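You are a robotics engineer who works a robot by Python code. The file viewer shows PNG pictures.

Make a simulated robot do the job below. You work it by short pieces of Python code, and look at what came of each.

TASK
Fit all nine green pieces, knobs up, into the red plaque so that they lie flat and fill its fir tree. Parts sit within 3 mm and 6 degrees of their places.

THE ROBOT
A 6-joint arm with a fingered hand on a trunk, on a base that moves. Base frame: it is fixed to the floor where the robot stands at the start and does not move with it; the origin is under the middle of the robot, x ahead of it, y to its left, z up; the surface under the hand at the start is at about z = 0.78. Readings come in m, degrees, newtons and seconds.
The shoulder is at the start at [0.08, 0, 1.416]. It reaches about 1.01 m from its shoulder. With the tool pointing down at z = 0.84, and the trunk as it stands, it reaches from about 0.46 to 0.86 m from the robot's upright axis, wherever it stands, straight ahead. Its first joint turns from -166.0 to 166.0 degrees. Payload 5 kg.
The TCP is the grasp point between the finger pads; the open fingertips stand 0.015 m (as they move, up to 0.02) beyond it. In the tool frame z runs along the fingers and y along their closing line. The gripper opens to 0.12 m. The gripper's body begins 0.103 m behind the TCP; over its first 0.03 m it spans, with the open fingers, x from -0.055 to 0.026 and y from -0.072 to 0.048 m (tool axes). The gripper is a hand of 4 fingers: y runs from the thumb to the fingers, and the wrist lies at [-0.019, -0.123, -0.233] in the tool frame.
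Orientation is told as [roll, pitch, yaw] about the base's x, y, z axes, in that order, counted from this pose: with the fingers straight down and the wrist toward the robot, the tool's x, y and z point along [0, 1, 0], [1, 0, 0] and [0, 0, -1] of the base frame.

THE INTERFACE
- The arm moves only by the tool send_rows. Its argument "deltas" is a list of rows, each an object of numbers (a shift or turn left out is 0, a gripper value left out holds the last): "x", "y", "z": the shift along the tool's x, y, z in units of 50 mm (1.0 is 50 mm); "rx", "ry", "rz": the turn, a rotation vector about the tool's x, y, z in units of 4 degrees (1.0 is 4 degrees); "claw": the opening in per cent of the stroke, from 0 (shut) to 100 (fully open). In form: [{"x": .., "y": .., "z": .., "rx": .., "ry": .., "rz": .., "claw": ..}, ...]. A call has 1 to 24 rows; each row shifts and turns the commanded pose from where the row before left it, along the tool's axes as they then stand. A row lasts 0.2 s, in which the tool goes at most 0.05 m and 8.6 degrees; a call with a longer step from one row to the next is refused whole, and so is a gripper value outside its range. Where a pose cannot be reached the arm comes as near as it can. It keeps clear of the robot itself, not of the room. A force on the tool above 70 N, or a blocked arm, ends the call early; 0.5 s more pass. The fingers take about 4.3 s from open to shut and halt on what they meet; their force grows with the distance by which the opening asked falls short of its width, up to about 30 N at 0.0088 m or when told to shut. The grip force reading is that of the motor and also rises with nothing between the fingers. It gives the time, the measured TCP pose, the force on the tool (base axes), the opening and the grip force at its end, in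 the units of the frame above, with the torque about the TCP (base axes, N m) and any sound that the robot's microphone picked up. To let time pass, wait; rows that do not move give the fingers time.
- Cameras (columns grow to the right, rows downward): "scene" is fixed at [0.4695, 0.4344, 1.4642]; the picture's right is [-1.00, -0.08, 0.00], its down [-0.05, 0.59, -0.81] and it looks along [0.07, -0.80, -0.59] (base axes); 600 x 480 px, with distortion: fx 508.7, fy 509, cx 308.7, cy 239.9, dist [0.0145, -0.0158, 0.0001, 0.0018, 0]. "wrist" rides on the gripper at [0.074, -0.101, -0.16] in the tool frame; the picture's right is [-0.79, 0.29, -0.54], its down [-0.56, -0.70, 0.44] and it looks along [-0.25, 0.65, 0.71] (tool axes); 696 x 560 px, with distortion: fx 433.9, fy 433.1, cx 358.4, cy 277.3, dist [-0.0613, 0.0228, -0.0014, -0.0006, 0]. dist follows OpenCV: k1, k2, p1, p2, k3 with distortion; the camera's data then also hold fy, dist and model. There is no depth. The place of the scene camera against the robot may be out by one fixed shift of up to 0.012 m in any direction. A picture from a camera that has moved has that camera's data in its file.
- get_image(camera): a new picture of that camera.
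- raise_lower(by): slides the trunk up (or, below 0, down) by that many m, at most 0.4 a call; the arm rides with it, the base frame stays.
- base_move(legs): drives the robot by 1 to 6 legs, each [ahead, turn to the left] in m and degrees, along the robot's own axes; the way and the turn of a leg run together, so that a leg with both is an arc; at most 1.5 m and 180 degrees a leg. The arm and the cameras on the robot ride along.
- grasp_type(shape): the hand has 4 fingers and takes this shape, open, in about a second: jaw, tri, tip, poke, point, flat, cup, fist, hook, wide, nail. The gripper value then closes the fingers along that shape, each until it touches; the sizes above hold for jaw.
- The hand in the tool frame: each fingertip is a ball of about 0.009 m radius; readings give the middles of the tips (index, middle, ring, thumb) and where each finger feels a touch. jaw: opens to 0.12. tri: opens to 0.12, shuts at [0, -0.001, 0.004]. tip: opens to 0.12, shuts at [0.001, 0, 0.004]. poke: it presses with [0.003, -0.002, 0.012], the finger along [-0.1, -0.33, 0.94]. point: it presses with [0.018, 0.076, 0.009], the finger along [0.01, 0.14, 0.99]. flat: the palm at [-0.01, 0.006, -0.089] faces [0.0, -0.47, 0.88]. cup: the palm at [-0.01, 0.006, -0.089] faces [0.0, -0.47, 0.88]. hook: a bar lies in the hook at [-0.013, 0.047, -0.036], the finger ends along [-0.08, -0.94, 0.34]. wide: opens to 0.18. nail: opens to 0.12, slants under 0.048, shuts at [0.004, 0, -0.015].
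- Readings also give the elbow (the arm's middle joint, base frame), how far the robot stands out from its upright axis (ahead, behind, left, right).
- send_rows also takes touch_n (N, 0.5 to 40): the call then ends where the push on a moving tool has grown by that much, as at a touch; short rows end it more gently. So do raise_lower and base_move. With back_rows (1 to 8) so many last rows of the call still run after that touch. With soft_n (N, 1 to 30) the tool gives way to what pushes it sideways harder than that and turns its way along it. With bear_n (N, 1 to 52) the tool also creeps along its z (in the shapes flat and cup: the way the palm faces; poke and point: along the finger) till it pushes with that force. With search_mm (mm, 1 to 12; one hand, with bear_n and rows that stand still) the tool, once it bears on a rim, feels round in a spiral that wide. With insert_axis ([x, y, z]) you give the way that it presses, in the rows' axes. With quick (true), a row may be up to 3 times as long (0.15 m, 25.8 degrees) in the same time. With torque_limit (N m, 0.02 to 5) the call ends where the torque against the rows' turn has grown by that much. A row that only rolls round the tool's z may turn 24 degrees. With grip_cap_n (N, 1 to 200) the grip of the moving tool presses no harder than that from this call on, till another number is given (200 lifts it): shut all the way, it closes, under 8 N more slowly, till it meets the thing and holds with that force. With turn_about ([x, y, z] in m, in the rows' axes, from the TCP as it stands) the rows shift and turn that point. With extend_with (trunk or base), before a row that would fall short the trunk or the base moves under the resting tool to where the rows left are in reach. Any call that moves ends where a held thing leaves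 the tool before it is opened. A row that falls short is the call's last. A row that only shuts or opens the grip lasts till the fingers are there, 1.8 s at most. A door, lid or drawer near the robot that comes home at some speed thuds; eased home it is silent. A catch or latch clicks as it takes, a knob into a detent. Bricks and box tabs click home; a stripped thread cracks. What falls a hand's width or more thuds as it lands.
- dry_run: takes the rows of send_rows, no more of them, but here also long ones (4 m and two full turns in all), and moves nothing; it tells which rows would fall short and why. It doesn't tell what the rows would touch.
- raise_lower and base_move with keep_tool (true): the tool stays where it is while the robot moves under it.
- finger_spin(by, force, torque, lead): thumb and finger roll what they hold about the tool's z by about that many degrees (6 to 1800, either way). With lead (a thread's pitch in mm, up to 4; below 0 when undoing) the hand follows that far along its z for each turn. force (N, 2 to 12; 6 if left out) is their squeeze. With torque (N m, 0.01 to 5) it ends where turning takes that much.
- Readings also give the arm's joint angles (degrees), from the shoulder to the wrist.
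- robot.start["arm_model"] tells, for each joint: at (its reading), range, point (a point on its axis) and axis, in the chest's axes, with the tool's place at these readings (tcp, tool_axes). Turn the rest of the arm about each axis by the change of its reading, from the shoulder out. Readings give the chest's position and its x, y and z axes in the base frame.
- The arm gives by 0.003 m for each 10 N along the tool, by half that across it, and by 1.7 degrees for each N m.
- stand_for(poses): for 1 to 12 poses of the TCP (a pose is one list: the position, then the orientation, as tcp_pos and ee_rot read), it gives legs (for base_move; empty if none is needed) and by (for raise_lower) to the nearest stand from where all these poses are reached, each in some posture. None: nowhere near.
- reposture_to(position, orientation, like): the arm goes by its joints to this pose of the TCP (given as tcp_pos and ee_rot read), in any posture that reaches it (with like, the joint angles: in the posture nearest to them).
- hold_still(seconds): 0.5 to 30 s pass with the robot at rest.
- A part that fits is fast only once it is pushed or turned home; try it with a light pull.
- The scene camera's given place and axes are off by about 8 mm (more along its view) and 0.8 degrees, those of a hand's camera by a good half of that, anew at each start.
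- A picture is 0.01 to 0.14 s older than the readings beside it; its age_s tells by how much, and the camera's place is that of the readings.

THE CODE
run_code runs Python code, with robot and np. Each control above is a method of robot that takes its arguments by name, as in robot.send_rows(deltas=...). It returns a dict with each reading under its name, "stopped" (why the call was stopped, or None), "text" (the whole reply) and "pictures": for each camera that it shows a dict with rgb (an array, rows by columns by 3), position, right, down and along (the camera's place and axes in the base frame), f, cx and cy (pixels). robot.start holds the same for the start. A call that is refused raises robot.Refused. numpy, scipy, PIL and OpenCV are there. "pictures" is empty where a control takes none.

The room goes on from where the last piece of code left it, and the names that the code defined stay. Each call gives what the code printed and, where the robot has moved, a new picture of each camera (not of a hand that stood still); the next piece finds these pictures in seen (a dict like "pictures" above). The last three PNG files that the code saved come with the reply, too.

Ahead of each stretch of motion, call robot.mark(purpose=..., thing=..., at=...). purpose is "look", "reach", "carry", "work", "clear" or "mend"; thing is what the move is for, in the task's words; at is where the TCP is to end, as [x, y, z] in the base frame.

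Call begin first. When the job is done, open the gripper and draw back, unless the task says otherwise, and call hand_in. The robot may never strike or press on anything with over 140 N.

Request:
begin()

```text
The code runs in /workdir/runs/start0.
t: 0.0
tcp_pos: [0.3352, -0.413, 1.0199]
ee_rot: [0.1, 0.0, 0.1]
contact_force: [0.2, 0.4, 0.2]
torque: [-0.01, -0.03, 0.02]
width: 0.1196
gripper_force: 0.0
shape: jaw
fingertips: [[0.0086, 0.0677, 0.0033], [-0.014, 0.0688, 0.0047], [-0.0362, 0.0694, 0.0003], [0.0006, -0.0689, 0.0019]]
joint angles: [73.1, 20.3, 0.0, 113.1, 39.4, -114.9, -50.1]
elbow: [0.1342, -0.1705, 1.0474]
trunk travel left (down, up): [-0.696, 0.144]
robot x, y, heading: [-0.0011, -0.001, -0.1]
stands out: [0.426, 0.296, 0.338, 0.489]
chest position: [0.0009, -0.0012, 1.4159]
chest axes: [[1.0, 0.0, 0.0], [0.0, 1.0, 0.0001], [0.0, -0.0001, 1.0]]
at 0 s; pictures: scene, wrist
```

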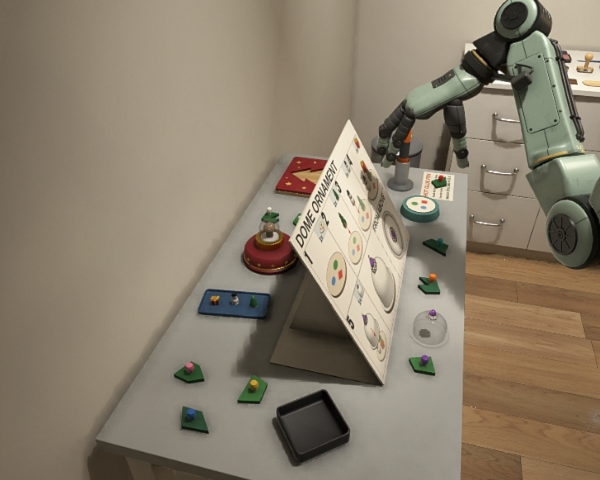

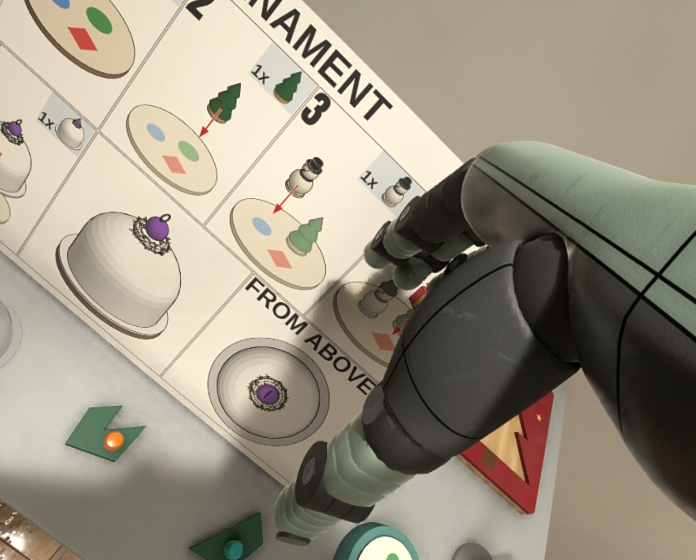

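```python
import cv2, json
from PIL import Image
s=robot.start
print(s.keys())
for k,v in s.items():
    if k not in('pictures','text'): print(k,v)
for c,p in s['pictures'].items():
    print(c,{k:(v if k!='rgb' else v.shape) for k,v in p.items()})
def save(name,rgb,box=None,sc=1):
    im=Image.fromarray(np.asarray(rgb).astype(np.uint8))
    if box: im=im.crop(box)
    if sc!=1: im=im.resize((int(im.width*sc),int(im.height*sc)),Image.BICUBIC)
    im.save(name)
sc0=s['pictures']['scene']; wr0=s['pictures']['wrist']
save('a.png',sc0['rgb'],(230,110,490,310),5)
save('b.png',sc0['rgb'],(150,260,480,480),4)
save('c.png',wr0['rgb'],None,2)
```

```text
dict_keys(['stopped', 'text', 't', 'tcp_pos', 'ee_rot', 'contact_force', 'torque', 'width', 'gripper_force', 'shape', 'fingertips', 'joint angles', 'elbow', 'trunk travel left (down, up)', 'robot x, y, heading', 'stands out', 'chest position', 'chest axes', 'pictures', 'arm_model'])
stopped None
t 0.0
tcp_pos [0.3352, -0.413, 1.0199]
ee_rot [0.1, 0.0, 0.1]
contact_force [0.2, 0.4, 0.2]
torque [-0.01, -0.03, 0.02]
width 0.1196
gripper_force 0.0
shape jaw
fingertips [[0.0086, 0.0677, 0.0033], [-0.014, 0.0688, 0.0047], [-0.0362, 0.0694, 0.0003], [0.0006, -0.0689, 0.0019]]
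joint angles [73.1, 20.3, 0.0, 113.1, 39.4, -114.9, -50.1]
elbow [0.1342, -0.1705, 1.0474]
trunk travel left (down, up) [-0.696, 0.144]
robot x, y, heading [-0.0011, -0.001, -0.1]
stands out [0.426, 0.296, 0.338, 0.489]
chest position [0.0009, -0.0012, 1.4159]
chest axes [[1.0, 0.0, 0.0], [0.0, 1.0, 0.0001], [0.0, -0.0001, 1.0]]
arm_model {'at': [73.08, 20.28, 0.0, 113.05, 39.38, -114.87, -50.1], 'range': [[-164.0, 164.0], [-66.0, 124.0], [0.0, 0.0], [2.0, 147.0], [-164.0, 164.0], [-115.0, 115.0], [-172.0, 172.0]], 'point': [[0.0799, 0.0002, 0.1051], [0.0799, 0.0002, 0.0001], [0.0923, -0.0403, -0.1145], [0.1316, -0.1696, -0.3684], [0.1624, -0.2707, -0.3219], [0.2113, -0.4315, -0.1633], [0.2534, -0.4315, -0.2192]], 'axis': [[0.0, -0.0001, -1.0], [-0.9567, -0.2911, 0.0], [0.0, 0.0, 0.0], [-0.9567, -0.2911, 0.0], [0.2117, -0.6958, 0.6863], [-0.6128, -0.6415, -0.4614], [0.6017, -0.0002, -0.7987]], 'slides': [False, False, False, False, False, False, False], 'tcp': [0.3342, -0.4121, -0.3963], 'tool_axes': [[0.0, 1.0, -0.0003], [1.0, 0.0, -0.0002], [-0.0002, -0.0003, -1.0]]}
scene {'position': array([0.4695, 0.4344, 1.4642]), 'right': array([-0.9967, -0.0814,  0.    ]), 'down': array([-0.0483,  0.5913, -0.805 ]), 'along': array([ 0.0655, -0.8023, -0.5933]), 'f': 508.7, 'cx': 308.7, 'cy': 239.9, 'fy': 509.0, 'dist': array([ 0.0145, -0.0158,  0.0001,  0.0018,  0.    ]), 'model': 'radial', 'age_s': 0.08, 'rgb': (480, 600, 3)}
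wrist {'position': array([ 0.2322, -0.3387,  1.1799]), 'right': array([ 0.289 , -0.7889,  0.5423]), 'down': array([-0.7009, -0.5602, -0.4415]), 'along': array([ 0.6521, -0.2525, -0.7147]), 'f': 433.9, 'cx': 358.4, 'cy': 277.3, 'fy': 433.1, 'dist': array([-0.0613,  0.0228, -0.0014, -0.0006,  0.    ]), 'model': 'radial', 'age_s': 0.023, 'rgb': (560, 696, 3)}
at 0 s; pictures: a.png, b.png, c.png
```

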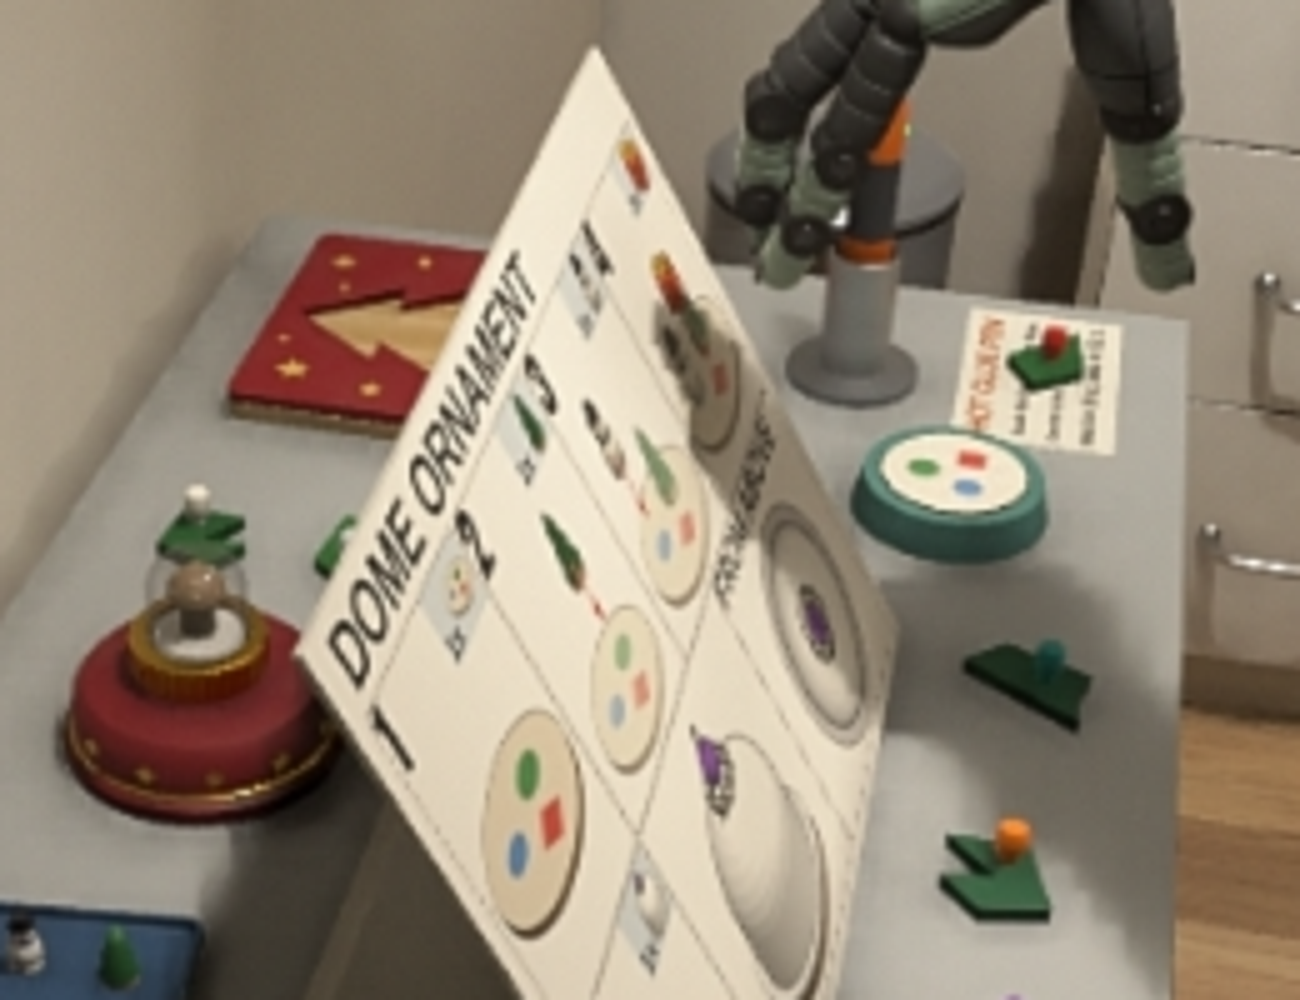

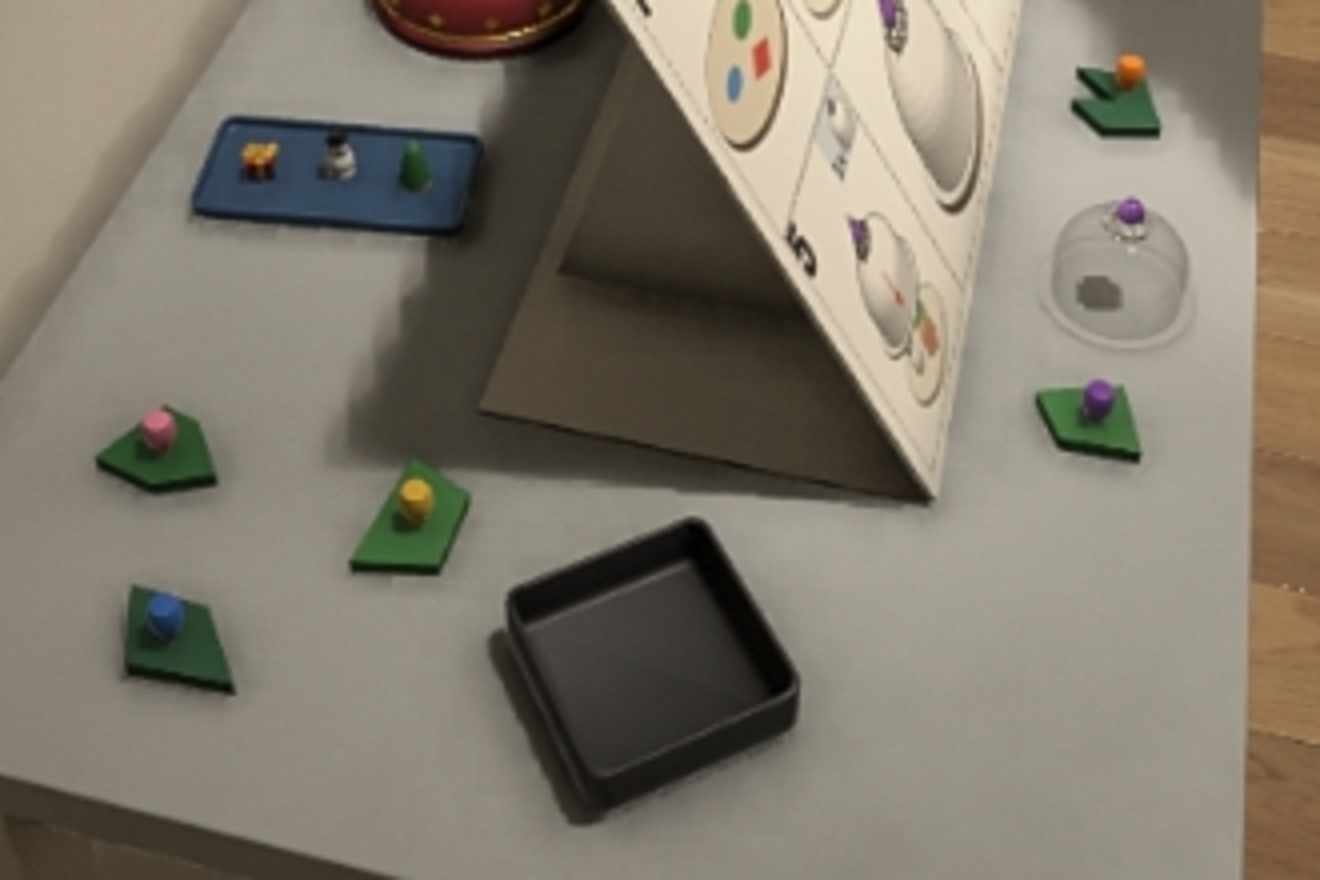

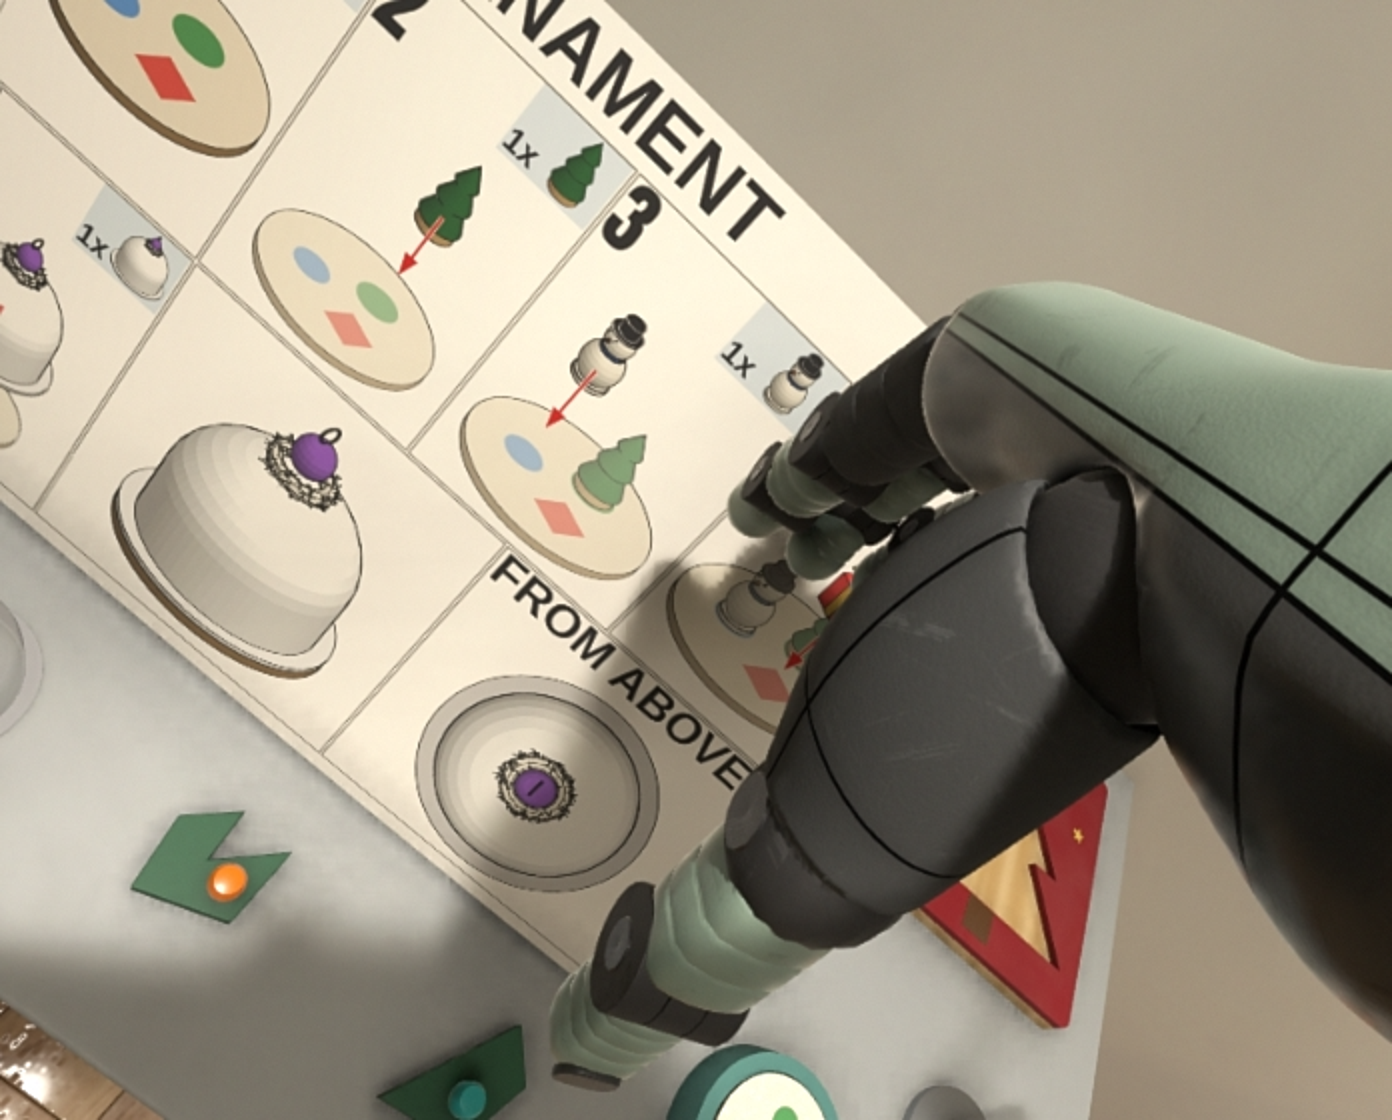

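```python
def Kof(p): return np.array([[p['f'],0,p['cx']],[0,p.get('fy',p['f']),p['cy']],[0,0,1.]])
def Rof(p): return np.array([p['right'],p['down'],p['along']],float)
def rays(p,uv):
    uv=np.asarray(uv,float).reshape(-1,1,2)
    n=cv2.undistortPointsIter(uv,Kof(p),np.asarray(p['dist'],float),None,None,(3,50,1e-10)).reshape(-1,2)
    return np.c_[n,np.ones(len(n))]@Rof(p)
def bp(p,uv,z):
    d=rays(p,uv); o=np.asarray(p['position'])
    return o+d*((z-o[2])/d[:,2])[:,None]
def pj(p,X):
    X=np.asarray(X,float).reshape(-1,3)
    c=(X-p['position'])@Rof(p).T
    x=c[:,0]/c[:,2];y=c[:,1]/c[:,2];k1,k2,p1,p2,k3=p['dist'];r=x*x+y*y
    g=1+k1*r+k2*r*r
    xd=x*g+2*p1*x*y+p2*(r+2*x*x); yd=y*g+p1*(r+2*y*y)+2*p2*x*y
    return np.c_[p['f']*xd+p['cx'],p['fy']*yd+p['cy']]
def tri(obs):
    A=np.zeros((3,3));b=np.zeros(3)
    for p,uv in obs:
        d=rays(p,uv)[0];d/=np.linalg.norm(d);M=np.eye(3)-np.outer(d,d);A+=M;b+=M@p['position']
    X=np.linalg.solve(A,b)
    return X,[np.round(pj(p,X)[0]-uv,1) for p,uv in obs]
np.set_printoptions(precision=4,suppress=True)
pts=dict(pink=(189,372),blue=(191,418),yellow=(254,390),purple=(424,365),orange=(432,283),teal=(439,246),red=(440,182),white=(269,215),hid=(295,220),
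 tab_nl=(96,440),tab_nr=(461,478),tab_fr=(467,174),tab_fl=(283,153),pl1=(276,193),pl2=(295,160),card_f1=(383,385),card_f2=(410,236),card_b=(270,362),music=(270,258),glue=(400,184),turn=(420,212),dome=(430,332),tray=(235,303),bin=(313,430))
for k,v in pts.items(): print(k,bp(sc0,v,0.785)[0])
print(tri([(sc0,(432.6,277.6)),(wr0,(113.5,441))]))
print(tri([(sc0,(439.8,242)),(wr0,(233.5,549.5))]))
# card top corners
for uv in [(349,120),(289,241)]:
    for z in (0.95,1.0,1.05,1.1): print(uv,bp(sc0,uv,z)[0])
for uv in [(304,0),(462,162)]:
    for z in (0.95,1.0,1.05,1.1): print(uv,bp(wr0,uv,z)[0])
print(bp(wr0,[(533,513),(553,393),(460,455),(527,482),(489,460)],0.795))
```

```text
pink [ 0.713  -0.0989  0.785 ]
blue [ 0.6864 -0.0136  0.785 ]
yellow [ 0.5991 -0.0721  0.785 ]
purple [ 0.3221 -0.146   0.785 ]
orange [ 0.285  -0.3585  0.785 ]
teal [ 0.2557 -0.4849  0.785 ]
red [ 0.2183 -0.7705  0.785 ]
white [ 0.6481 -0.5771  0.785 ]
hid [ 0.5834 -0.5608  0.785 ]
tab_nl [0.8155 0.0338 0.785 ]
tab_nr [0.2916 0.0478 0.785 ]
tab_fr [ 0.1399 -0.8203  0.785 ]
tab_fl [ 0.6545 -0.9051  0.785 ]
pl1 [ 0.6449 -0.6797  0.785 ]
pl2 [ 0.6149 -0.8643  0.785 ]
card_f1 [ 0.3924 -0.0991  0.785 ]
card_f2 [ 0.3165 -0.5177  0.785 ]
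card_b [ 0.5816 -0.1308  0.785 ]
music [ 0.622 -0.412  0.785]
glue [ 0.3245 -0.7515  0.785 ]
turn [ 0.2846 -0.6198  0.785 ]
dome [ 0.3038 -0.223   0.785 ]
tray [ 0.6694 -0.2684  0.785 ]
bin [ 0.4994 -0.0085  0.785 ]
(array([ 0.2934, -0.3416,  0.8151]), [array([-1.8, -0.7]), array([-4.8,  3.7])])
(array([ 0.265 , -0.4565,  0.818 ]), [array([-1.2, -0.5]), array([-3.1,  3.2])])
(349, 120) [ 0.4671 -0.7724  0.95  ]
(349, 120) [ 0.4673 -0.6551  1.    ]
(349, 120) [ 0.4676 -0.5377  1.05  ]
(349, 120) [ 0.4678 -0.4204  1.1   ]
(289, 241) [ 0.5594 -0.2551  0.95  ]
(289, 241) [ 0.5506 -0.188   1.    ]
(289, 241) [ 0.5419 -0.121   1.05  ]
(289, 241) [ 0.5332 -0.0539  1.1   ]
(304, 0) [ 0.7299 -0.2393  0.95  ]
(304, 0) [ 0.6217 -0.261   1.    ]
(304, 0) [ 0.5134 -0.2826  1.05  ]
(304, 0) [ 0.4052 -0.3042  1.1   ]
(462, 162) [ 0.6809 -0.4829  0.95  ]
(462, 162) [ 0.5833 -0.4515  1.    ]
(462, 162) [ 0.4857 -0.4202  1.05  ]
(462, 162) [ 0.3881 -0.3888  1.1   ]
[[ 0.4302 -0.8044  0.795 ]
 [ 0.621  -0.84    0.795 ]
 [ 0.4466 -0.6754  0.795 ]
 [ 0.4632 -0.7909  0.795 ]
 [ 0.4614 -0.7218  0.795 ]]
at 0 s; pictures: none, as the robot has not moved
```

```python
def ortho(p,cx,cy,z,hw,res=0.00025,hh=None):
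    # picture: up = +x, left = +y
    hh=hh or hw
    nx=int(round(2*hh/res));ny=int(round(2*hw/res))
    X=cx+hh-(np.arange(nx)+.5)*res;Y=cy+hw-(np.arange(ny)+.5)*res
    XX,YY=np.meshgrid(X,Y,indexing='ij')
    P=np.c_[XX.ravel(),YY.ravel(),np.full(XX.size,z)]
    uv=pj(p,P).astype(np.float32)
    c=(P-p['position'])@Rof(p).T
    uv[(c[:,2]<0.01)|(np.hypot(c[:,0],c[:,1])>1.4*c[:,2])]=-10
    return cv2.remap(p['rgb'].astype(np.uint8),uv[:,0].reshape(nx,ny),uv[:,1].reshape(nx,ny),cv2.INTER_CUBIC)
ims=[]
for k in ['pink','blue','yellow','purple','orange','teal','red','white','hid']:
    c=bp(sc0,pts[k],0.787)[0]
    ims.append(ortho(sc0,c[0],c[1],0.787,0.05))
save('a.png',np.vstack([np.hstack(ims[i*3:i*3+3]) for i in range(3)]))
save('b.png',ortho(sc0,0.48,-0.42,0.787,0.55,0.0008,0.4))
save('c.png',ortho(wr0,0.48,-0.42,0.787,0.55,0.0008,0.4))
print(bp(sc0,[(467,252),(545,262),(600,268)],0.0))
print(bp(sc0,[(464,43),(464,80),(600,100)],0.9))
```

```text
[[-0.116  -1.5108  0.    ]
 [-0.4567 -1.464   0.    ]
 [-0.689  -1.4402  0.    ]]
[[ 0.0336 -1.6689  0.9   ]
 [ 0.1019 -1.2393  0.9   ]
 [-0.2688 -1.0931  0.9   ]]
at 0 s; pictures: a.png, b.png, c.png
```

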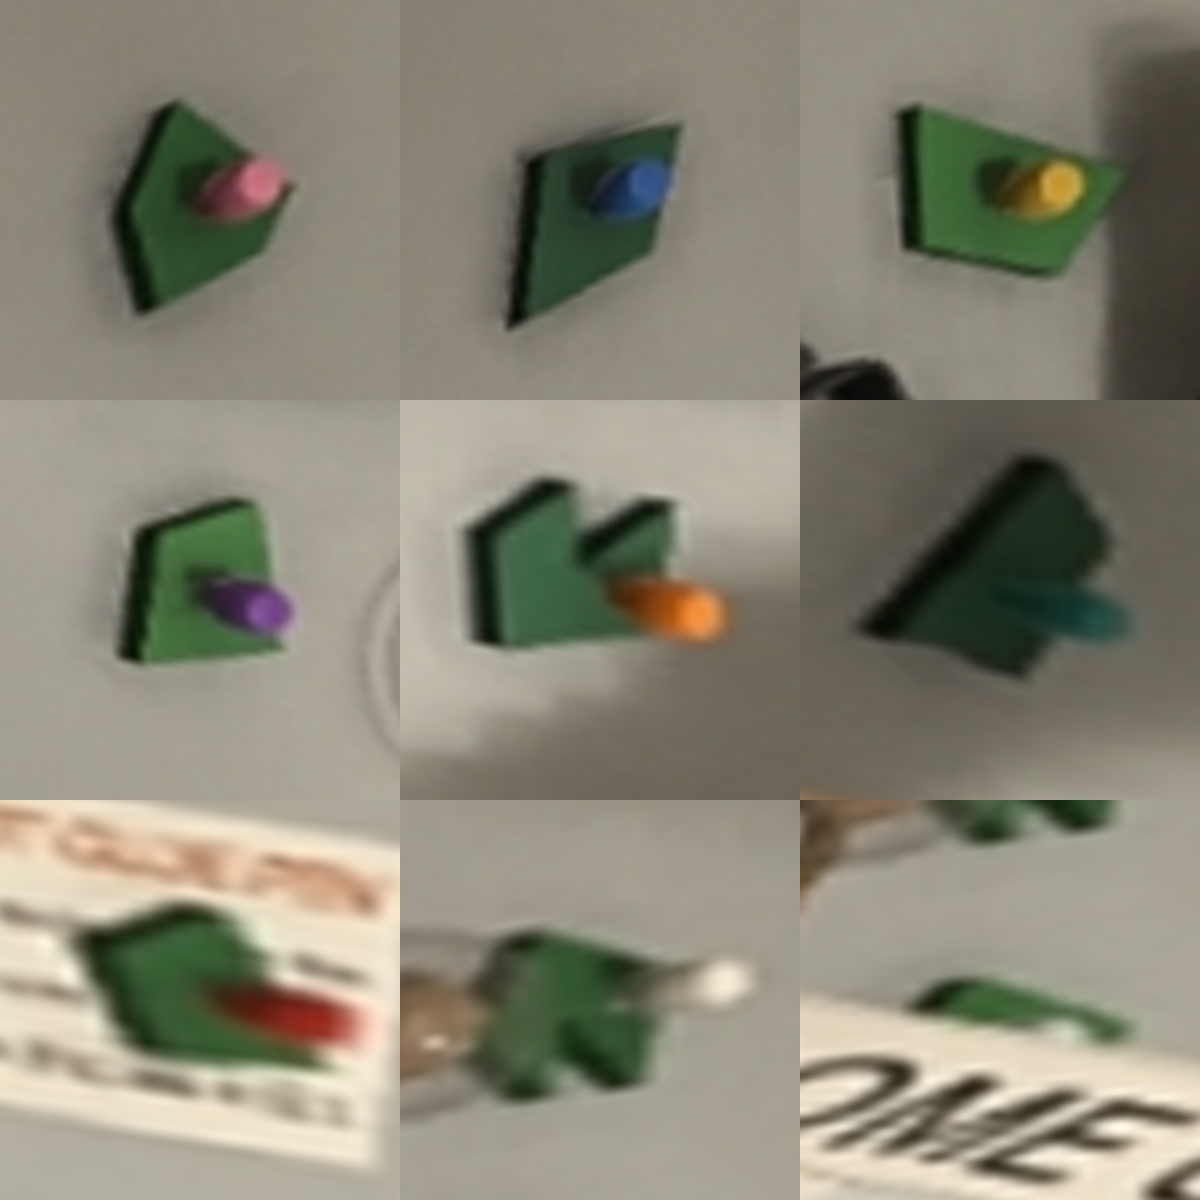

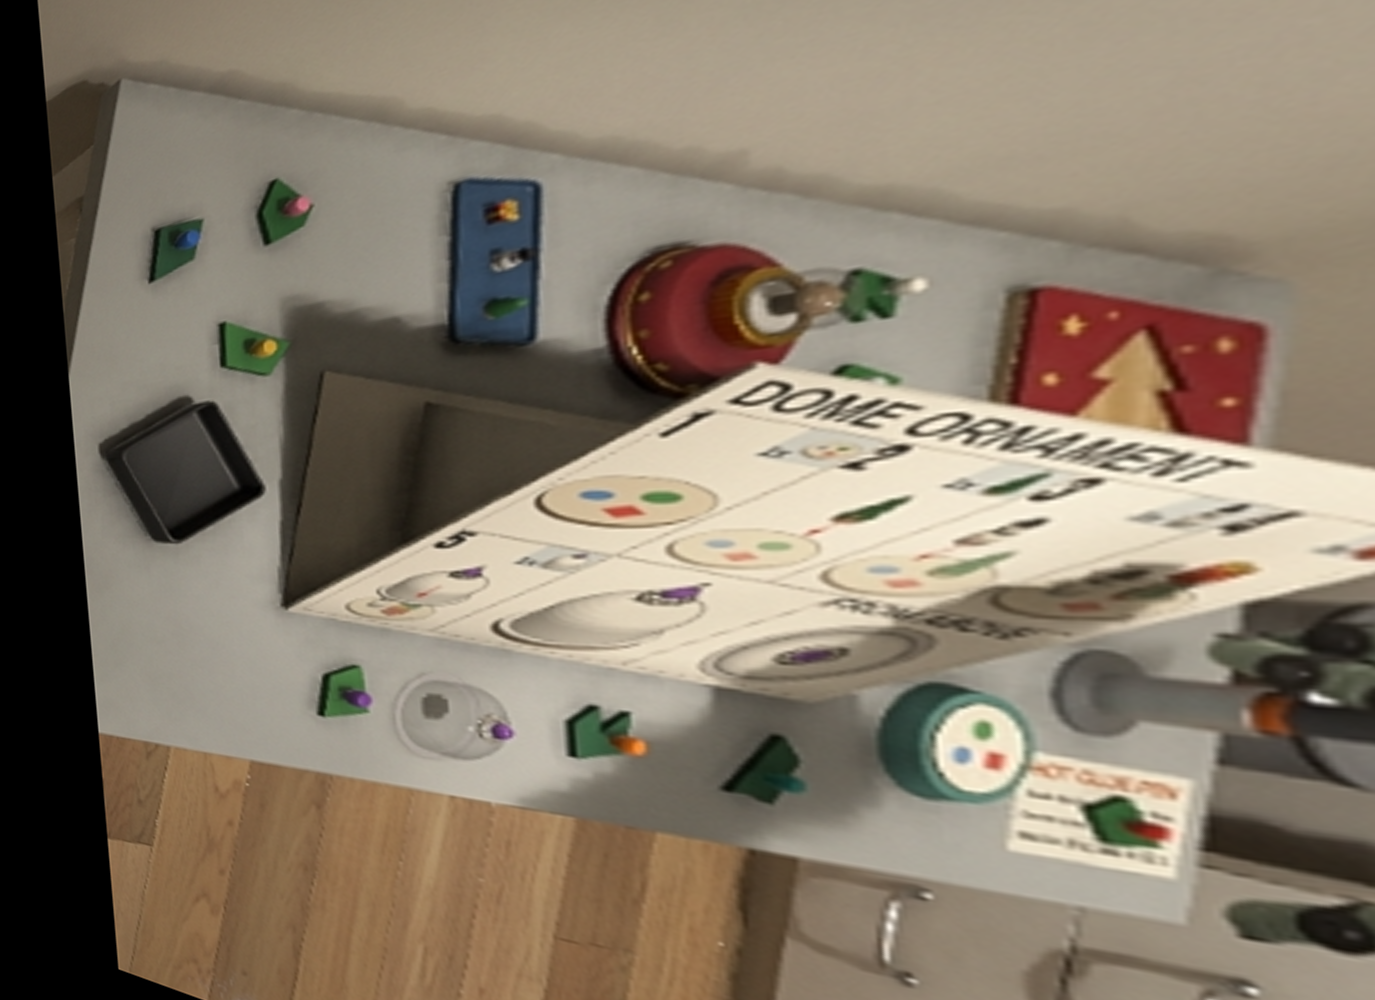

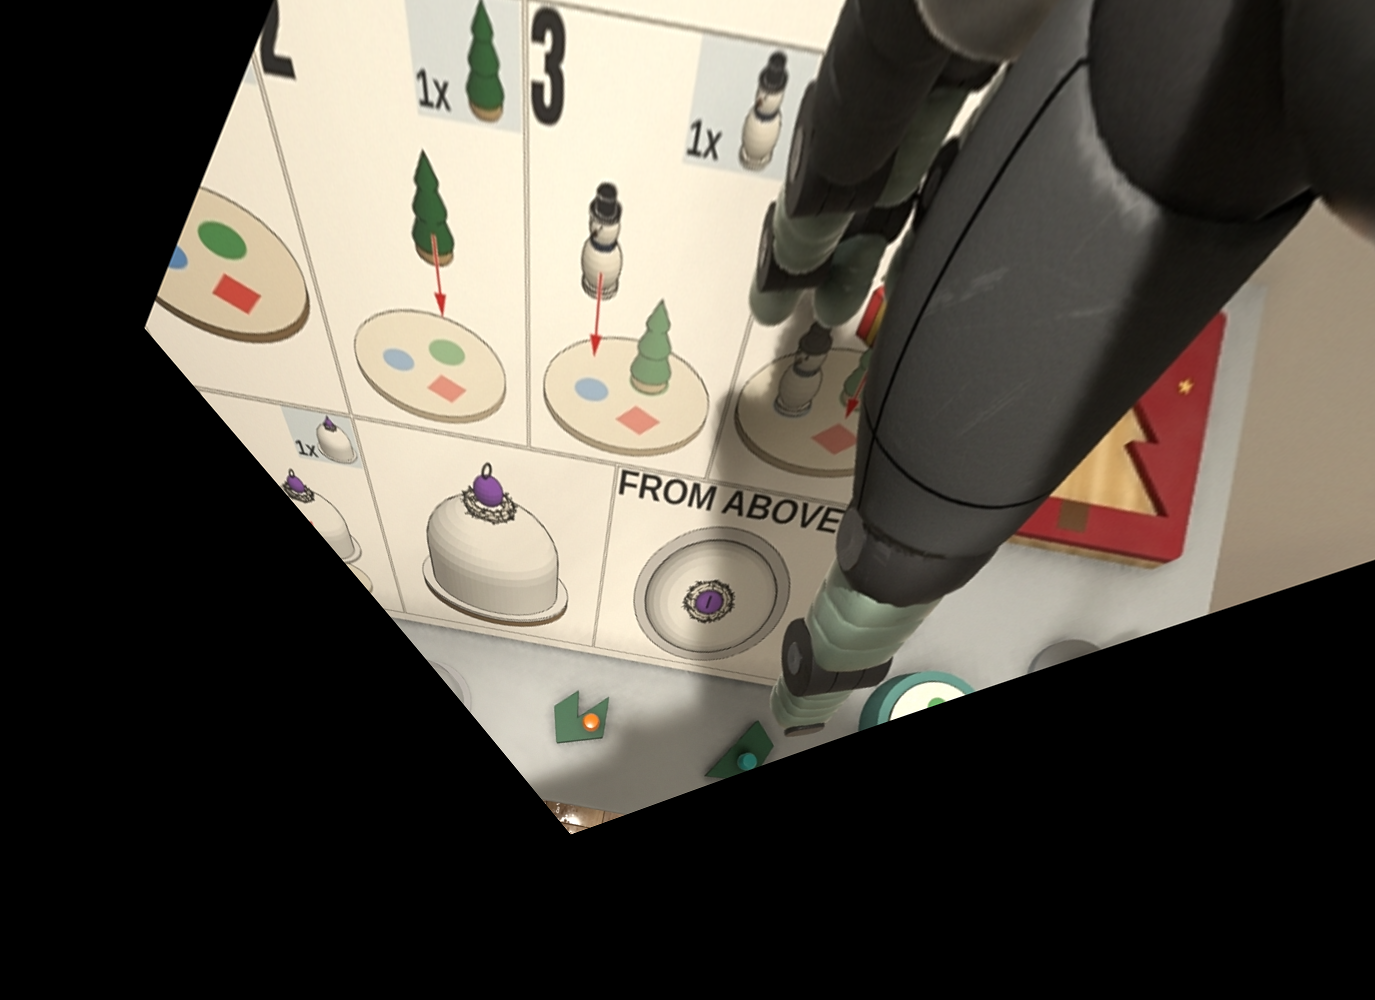

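```python
from scipy.spatial.transform import Rotation as Ro
from scipy.optimize import least_squares
AM=s['arm_model']
q0=np.array(AM['at']);PT=np.array(AM['point']);AX=np.array(AM['axis']);RG=np.array(AM['range'])
for i in range(7):
    if np.linalg.norm(AX[i])>0: AX[i]/=np.linalg.norm(AX[i])
T0=np.array(AM['tcp']);R0=np.array(AM['tool_axes']).T
RB=np.array([[0,1,0],[1,0,0],[0,0,-1.]]).T
def rod(a,t):
    K=np.array([[0,-a[2],a[1]],[a[2],0,-a[0]],[-a[1],a[0],0]]);return np.eye(3)+np.sin(t)*K+(1-np.cos(t))*K@K
def fk(q):
    R=np.eye(3);t=np.zeros(3);P=[];A=[]
    for i in range(7):
        P.append(R@PT[i]+t);A.append(R@AX[i])
        if i==2: continue
        Ri=rod(AX[i],np.radians(q[i]-q0[i]))
        t=t+R@(PT[i]-Ri@PT[i]);R=R@Ri
    return R@T0+t,R@R0,np.array(P),np.array(A)
def Rtool(rpy): return Ro.from_euler('xyz',rpy,degrees=True).as_matrix()@RB
z=np.zeros(7)
p,R,P,A=fk(z);print(p,R,P,A,sep='\n')
for pose in ([0.53,-0.735,0.81,0,0,-10],[0.6,-0.75,0.81,0,0,60],[0.6,-0.75,0.81,0,0,-100],[0.3,-0.34,0.81,0,0,0]):
    print(robot.stand_for(poses=[pose])['text'])
print([m for m in dir(robot) if not m.startswith('_')])
```

```text
[ 0.0379  0.0196 -1.007 ]
[[-0.0003  0.7986 -0.6019]
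 [ 1.      0.0002 -0.0002]
 [-0.0001 -0.6019 -0.7986]]
[[ 0.0799  0.0002  0.1051]
 [ 0.0799  0.0002  0.0001]
 [ 0.0799  0.0003 -0.1221]
 [ 0.1186  0.0002 -0.4071]
 [ 0.0799  0.0002 -0.5159]
 [ 0.0799  0.0002 -0.747 ]
 [ 0.0799  0.0002 -0.8169]]
[[ 0.     -0.0001 -1.    ]
 [ 0.0001 -1.      0.0001]
 [ 0.      0.      0.    ]
 [ 0.0001 -1.      0.0001]
 [ 0.0001 -0.0001 -1.    ]
 [ 0.0002 -1.      0.0001]
 [-0.     -0.     -1.    ]]
legs: [[0.0, -63.4], [0.3354, 0.0], [0.0, 63.4]]
by: 0.0
legs: [[0.0, -80.5], [0.4562, 0.0], [0.0, 80.5]]
by: -0.1
legs: [[0.0, -56.3], [0.2704, 0.0], [0.0, 56.3]]
by: -0.2
legs: []
by: 0.0
['Refused', 'start']
at 0 s; pictures: scene, wrist
```

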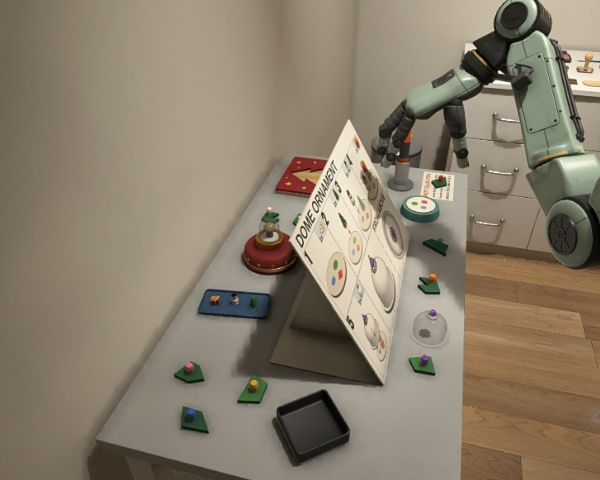

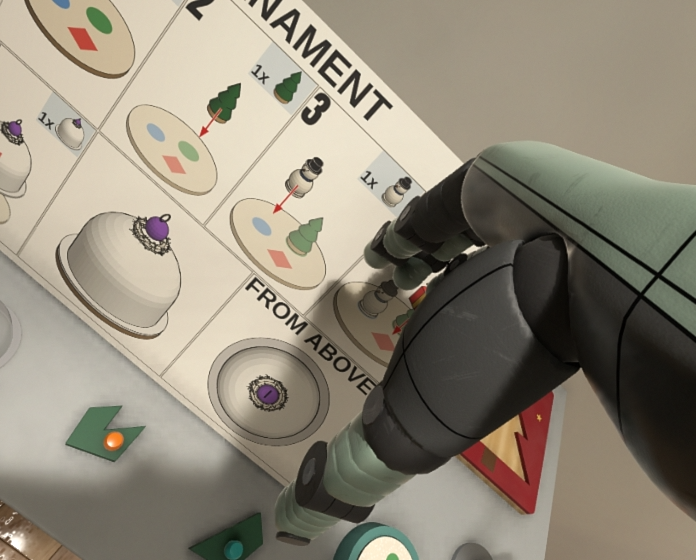

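```python
pz,Rz0,Pz,Az=fk(np.zeros(7))
WOFF=Rz0.T@(Pz[5]-pz);print(WOFF)
def rz(a): c,s_=np.cos(a),np.sin(a);return np.array([[c,-s_,0],[s_,c,0],[0,0,1.]])
def ry(a): c,s_=np.cos(a),np.sin(a);return np.array([[c,0,s_],[0,1,0],[-s_,0,c]])
L1=np.hypot(.0387,.4072);A1=np.arctan2(.0387,.4072);L2=np.hypot(.0387,.3399);A2=np.arctan2(.0387,.3399)
def wrap(a): return (np.asarray(a)+180)%360-180
def ik(p,R,sh,head,branch=-1):
    W=p+R@WOFF;d=W-sh;r=np.hypot(d[0],d[1]);D=np.hypot(r,d[2])
    if D>=L1+L2-1e-4: return None
    az=np.arctan2(d[1],d[0]);q1=wrap(head-np.degrees(az))
    bend=np.arccos((D*D-L1*L1-L2*L2)/(2*L1*L2))
    q4=bend+A1+A2
    t1=np.arctan2(r,-d[2])-np.arctan2(L2*np.sin(bend),L1+L2*np.cos(bend))
    q2=t1-A1
    E=sh+L1*np.array([np.cos(az)*np.sin(t1),np.sin(az)*np.sin(t1),-np.cos(t1)])
    Rf=rz(az)@ry(-(q2+q4))
    M=Rf.T@R@Rz0.T
    b=np.arccos(np.clip(M[2,2],-1,1));a=np.arctan2(M[1,2],M[0,2]);c=np.arctan2(M[2,1],-M[2,0])
    if branch>0: a+=np.pi;c+=np.pi;b=-b
    q=np.r_[q1,np.degrees(q2),0,np.degrees(q4),wrap(-np.degrees([a,b,c]))]
    return q,E,W,Rf
print(ik(np.array(s['tcp_pos']),Rtool(s['ee_rot']),np.array([0.0808,-0.001,1.416]),0))
# table frame: u toward wall, v to left
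TA=np.radians(-10.0);TU=np.array([np.cos(TA),np.sin(TA),0]);TV=np.array([-np.sin(TA),np.cos(TA),0])
def sd_box(P,c,R,h):
    q=np.abs((P-c)@R)-h
    return np.linalg.norm(np.maximum(q,0),axis=1)+np.minimum(q.max(1),0)
def sd_cyl(P,c,r,top):
    a=np.hypot(P[:,0]-c[0],P[:,1]-c[1])-r;b=P[:,2]-top
    return np.hypot(np.maximum(a,0),np.maximum(b,0))+np.minimum(np.maximum(a,b),0)
def mkcard(f1,f2,t1,t2):
    f1,f2,t1,t2=map(np.array,(f1,f2,t1,t2));c=(f1+f2+t1+t2)/4
    a=(f1+t1-f2-t2)/2;b=(t1+t2-f1-f2)/2;ha=np.linalg.norm(a)/2;a/=2*ha;b-=a*(a@b);hb=np.linalg.norm(b)/2;b/=2*hb
    R=np.c_[a,b,np.cross(a,b)];h=np.array([ha,hb,0.003])
    return lambda P:sd_box(P,c,R,h)
OB={'card':mkcard((.402,-.088,.78),(.327,-.50,.78),(.548,-.112,1.05),(.475,-.525,1.05)),
 'wall':lambda P:0.83-P@TU,
 'music':lambda P:np.minimum(sd_cyl(P,(.635,-.39),.065,.83),sd_cyl(P,(.635,-.39),.035,.90)),
 'glue':lambda P:sd_cyl(P,(.335,-.73),.025,1.0),
 'turn':lambda P:sd_cyl(P,(.297,-.60),.05,.81),
 'dome':lambda P:sd_cyl(P,(.315,-.215),.035,.85),
 'bin':lambda P:sd_cyl(P,(.51,0.0),.065,.815),
 'tray':lambda P:sd_cyl(P,(.68,-.255),.07,.82)}
def seg(a,b,n): return np.array(a)+np.linspace(0,1,n)[:,None]*(np.array(b)-np.array(a))
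HP=np.vstack([seg((.008,.025,0),(.008,.06,-.06),4),seg((-.036,.03,-.005),(-.04,.06,-.06),4),seg((0,-.025,0),(0,-.05,-.06),4),seg((-.01,-.05,-.06),(-.015,-.04,-.12),3),seg((-.017,.04,-.09),(-.019,-.06,-.16),4),[(.074,-.101,-.16)],seg((-.019,-.07,-.165),WOFF,3)])
HR=np.r_[[.012]*8,[.014]*4,[.025]*3,[.045]*4,.035,.045,.05,.065]
def clear(p,R,sol,sh):
    q,E,W,Rf=sol
    F=E+Rf@np.array([-.0387,0,-.09])
    P=np.vstack([p+HP@R.T,seg(W,F,6),[E],seg(E,sh,5)[1:]]);r=np.r_[HR,[.06]*6,.08,[.07]*4]
    return min((float((f(P)-r).min()),k) for k,f in OB.items())
def okq(q,m=3): return all(RG[i,0]+m<=q[i]<=RG[i,1]-m for i in (0,1,3,4,5,6)) and q[3]>25
def yawset(p,sh,head,mc=0.02,step=10,branch=-1):
    out=[]
    for y in range(-180,180,step):
        R=Rtool([0,0,y]);so=ik(np.array(p),R,np.array(sh),head,branch)
        if so and okq(so[0]) and clear(np.array(p),R,so,np.array(sh))[0]>mc: out.append(y)
    return out
def rng(l,step=10):
    if not l: return '-'
    o=[];a=l[0];b=a
    for y in l[1:]:
        if y!=b+step:o.append((a,b));a=y
        b=y
    o.append((a,b));return ' '.join('%d..%d'%x for x in o)
TG=dict(blue=(.69,0),pink=(.715,-.085),yellow=(.6,-.06),purple=(.33,-.135),orange=(.3,-.34),teal=(.27,-.46),red=(.23,-.74),white=(.655,-.555),hid=(.57,-.54),ptip=(.59,-.75),pbr=(.48,-.77),pbl=(.49,-.68))
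for sh in [(.08,0,1.416),(.08,0,1.56),(.1,-.3,1.416),(.1,-.3,1.5),(.15,-.35,1.5),(.1,-.5,1.5),(.1,-.5,1.56)]:
    print(sh)
    for k,v in TG.items(): print('   ',k,rng(yawset((*v,.805),sh,-30)))
```

```text
[-0.0195 -0.1229 -0.233 ]
(array([  73.0735,   20.351 ,    0.    ,  112.9947,   39.502 , -114.9901,
        -50.0367]), array([ 0.1326, -0.1712,  1.0477]), array([ 0.2123, -0.4331,  1.2528]), array([[-0.1998,  0.9567, -0.2117],
       [ 0.6567,  0.2911,  0.6957],
       [ 0.7272,  0.    , -0.6864]]))
(0.08, 0, 1.416)
    blue -100..0
    pink -90..-40
    yellow -
    purple -
    orange -90..-10
    teal -110..0
    red -90..-70
    white -
    hid -
    ptip -
    pbr -
    pbl -
(0.08, 0, 1.56)
    blue -50..0
    pink -40..-40
    yellow -
    purple -
    orange -90..-10 90..90
    teal -110..0
    red -
    white -
    hid -
    ptip -
    pbr -
    pbl -
(0.1, -0.3, 1.416)
    blue -50..-20
    pink -
    yellow -
    purple -
    orange -90..-10
    teal -110..0
    red -90..-30
    white -
    hid -
    ptip -40..-20 20..20
    pbr -90..-70
    pbl -50..-50
(0.1, -0.3, 1.5)
    blue -30..-10
    pink -
    yellow -
    purple -
    orange -90..-10 90..90
    teal -110..0
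    red -90..-30
    white -
    hid -
    ptip -50..-10
    pbr -100..-70
    pbl -50..-50
(0.15, -0.35, 1.5)
    blue -30..-20
    pink -
    yellow -
    purple -
    orange -90..-10 90..90
    teal -110..0
    red -90..-30
    white -
    hid -
    ptip -50..20
    pbr -160..-160 -90..-70
    pbl -50..-50 90..90 160..160
(0.1, -0.5, 1.5)
    blue -
    pink -
    yellow -
    purple -
    orange -70..-10 90..90
    teal -90..0 80..120
    red -90..-30
    white -
    hid 60..110
    ptip -80..-40 40..60
    pbr -180..-70 80..110 170..170
    pbl -50..-50 100..140
(0.1, -0.5, 1.56)
    blue -
    pink -
    yellow -
    purple -
    orange -90..-10 90..90
    teal -110..0 80..130
    red -90..-30
    white -
    hid 60..90
    ptip -90..-20 20..30
    pbr -160..-70 60..70
    pbl -170..-170 -50..-50 90..100
at 0 s; pictures: none, as the robot has not moved
```

```python
save('a.png',sc0['rgb'],(350,0,600,290),4)
save('b.png',np.clip(sc0['rgb']*1.8,0,255),(0,380,200,480),6)
save('c.png',np.clip(sc0['rgb']*1.4,0,255),(440,230,600,480),4)
def rows_to(p0,R0_,poses):
    rows=[];p=np.array(p0,float);R=R0_
    for pp,RR in poses:
        d=R.T@(np.array(pp)-p)/0.05;w=np.degrees(Ro.from_matrix(R.T@RR).as_rotvec())/4
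        rows.append(dict(x=float(d[0]),y=float(d[1]),z=float(d[2]),rx=float(w[0]),ry=float(w[1]),rz=float(w[2])))
        p=np.array(pp,float);R=RR
    return rows
p0=np.array(s['tcp_pos']);Rs=Rtool(s['ee_rot'])
poses=[((0.08+0.42*np.cos(np.radians(a)),0.42*np.sin(np.radians(a)),0.72),Rtool([0,0,a])) for a in range(-60,165,15)]
r=robot.dry_run(deltas=rows_to(p0,Rs,poses));print(r)
poses=[((0.08+0.42*np.cos(np.radians(a)),0.42*np.sin(np.radians(a)),0.72),Rtool([0,0,a])) for a in range(-60,-165,-10)]
r=robot.dry_run(deltas=rows_to(p0,Rs,poses));print(r['text'])
```

```text
{'stopped': None, 'text': "would fall short: row 14, 15 (row 14: the arm would meet the robot's body; short by 0.048 m and 6.0 degrees; no clear posture reaches the last pose from here; it does with the base -0.2 m ahead and 0.0 to the left; with extend_with the robot looks for a place from which the rows are in reach)\nfingertips at the last pose, as now bent (base frame): [[-0.346, 0.238, 0.715], [-0.336, 0.258, 0.714], [-0.325, 0.277, 0.719], [-0.224, 0.177, 0.717]]", 'would fall short': "row 14, 15 (row 14: the arm would meet the robot's body; short by 0.048 m and 6.0 degrees; no clear posture reaches the last pose from here; it does with the base -0.2 m ahead and 0.0 to the left; with extend_with the robot looks for a place from which the rows are in reach)", 'fingertips at the last pose, as now bent (base frame)': [[-0.346, 0.238, 0.715], [-0.336, 0.258, 0.714], [-0.325, 0.277, 0.719], [-0.224, 0.177, 0.717]], 'pictures': {}}
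would fall short: row 8, 9, 10, 11 (row 8: the arm would meet the robot's body; short by 0.07 m and 9.0 degrees; no clear posture reaches the last pose from here; with extend_with the robot looks for a place from which the rows are in reach)
fingertips at the last pose, as now bent (base frame): [[-0.376, -0.173, 0.716], [-0.385, -0.153, 0.715], [-0.392, -0.132, 0.72], [-0.25, -0.119, 0.718]]
at 0 s; pictures: scene, wrist, a.png, b.png, c.png
```

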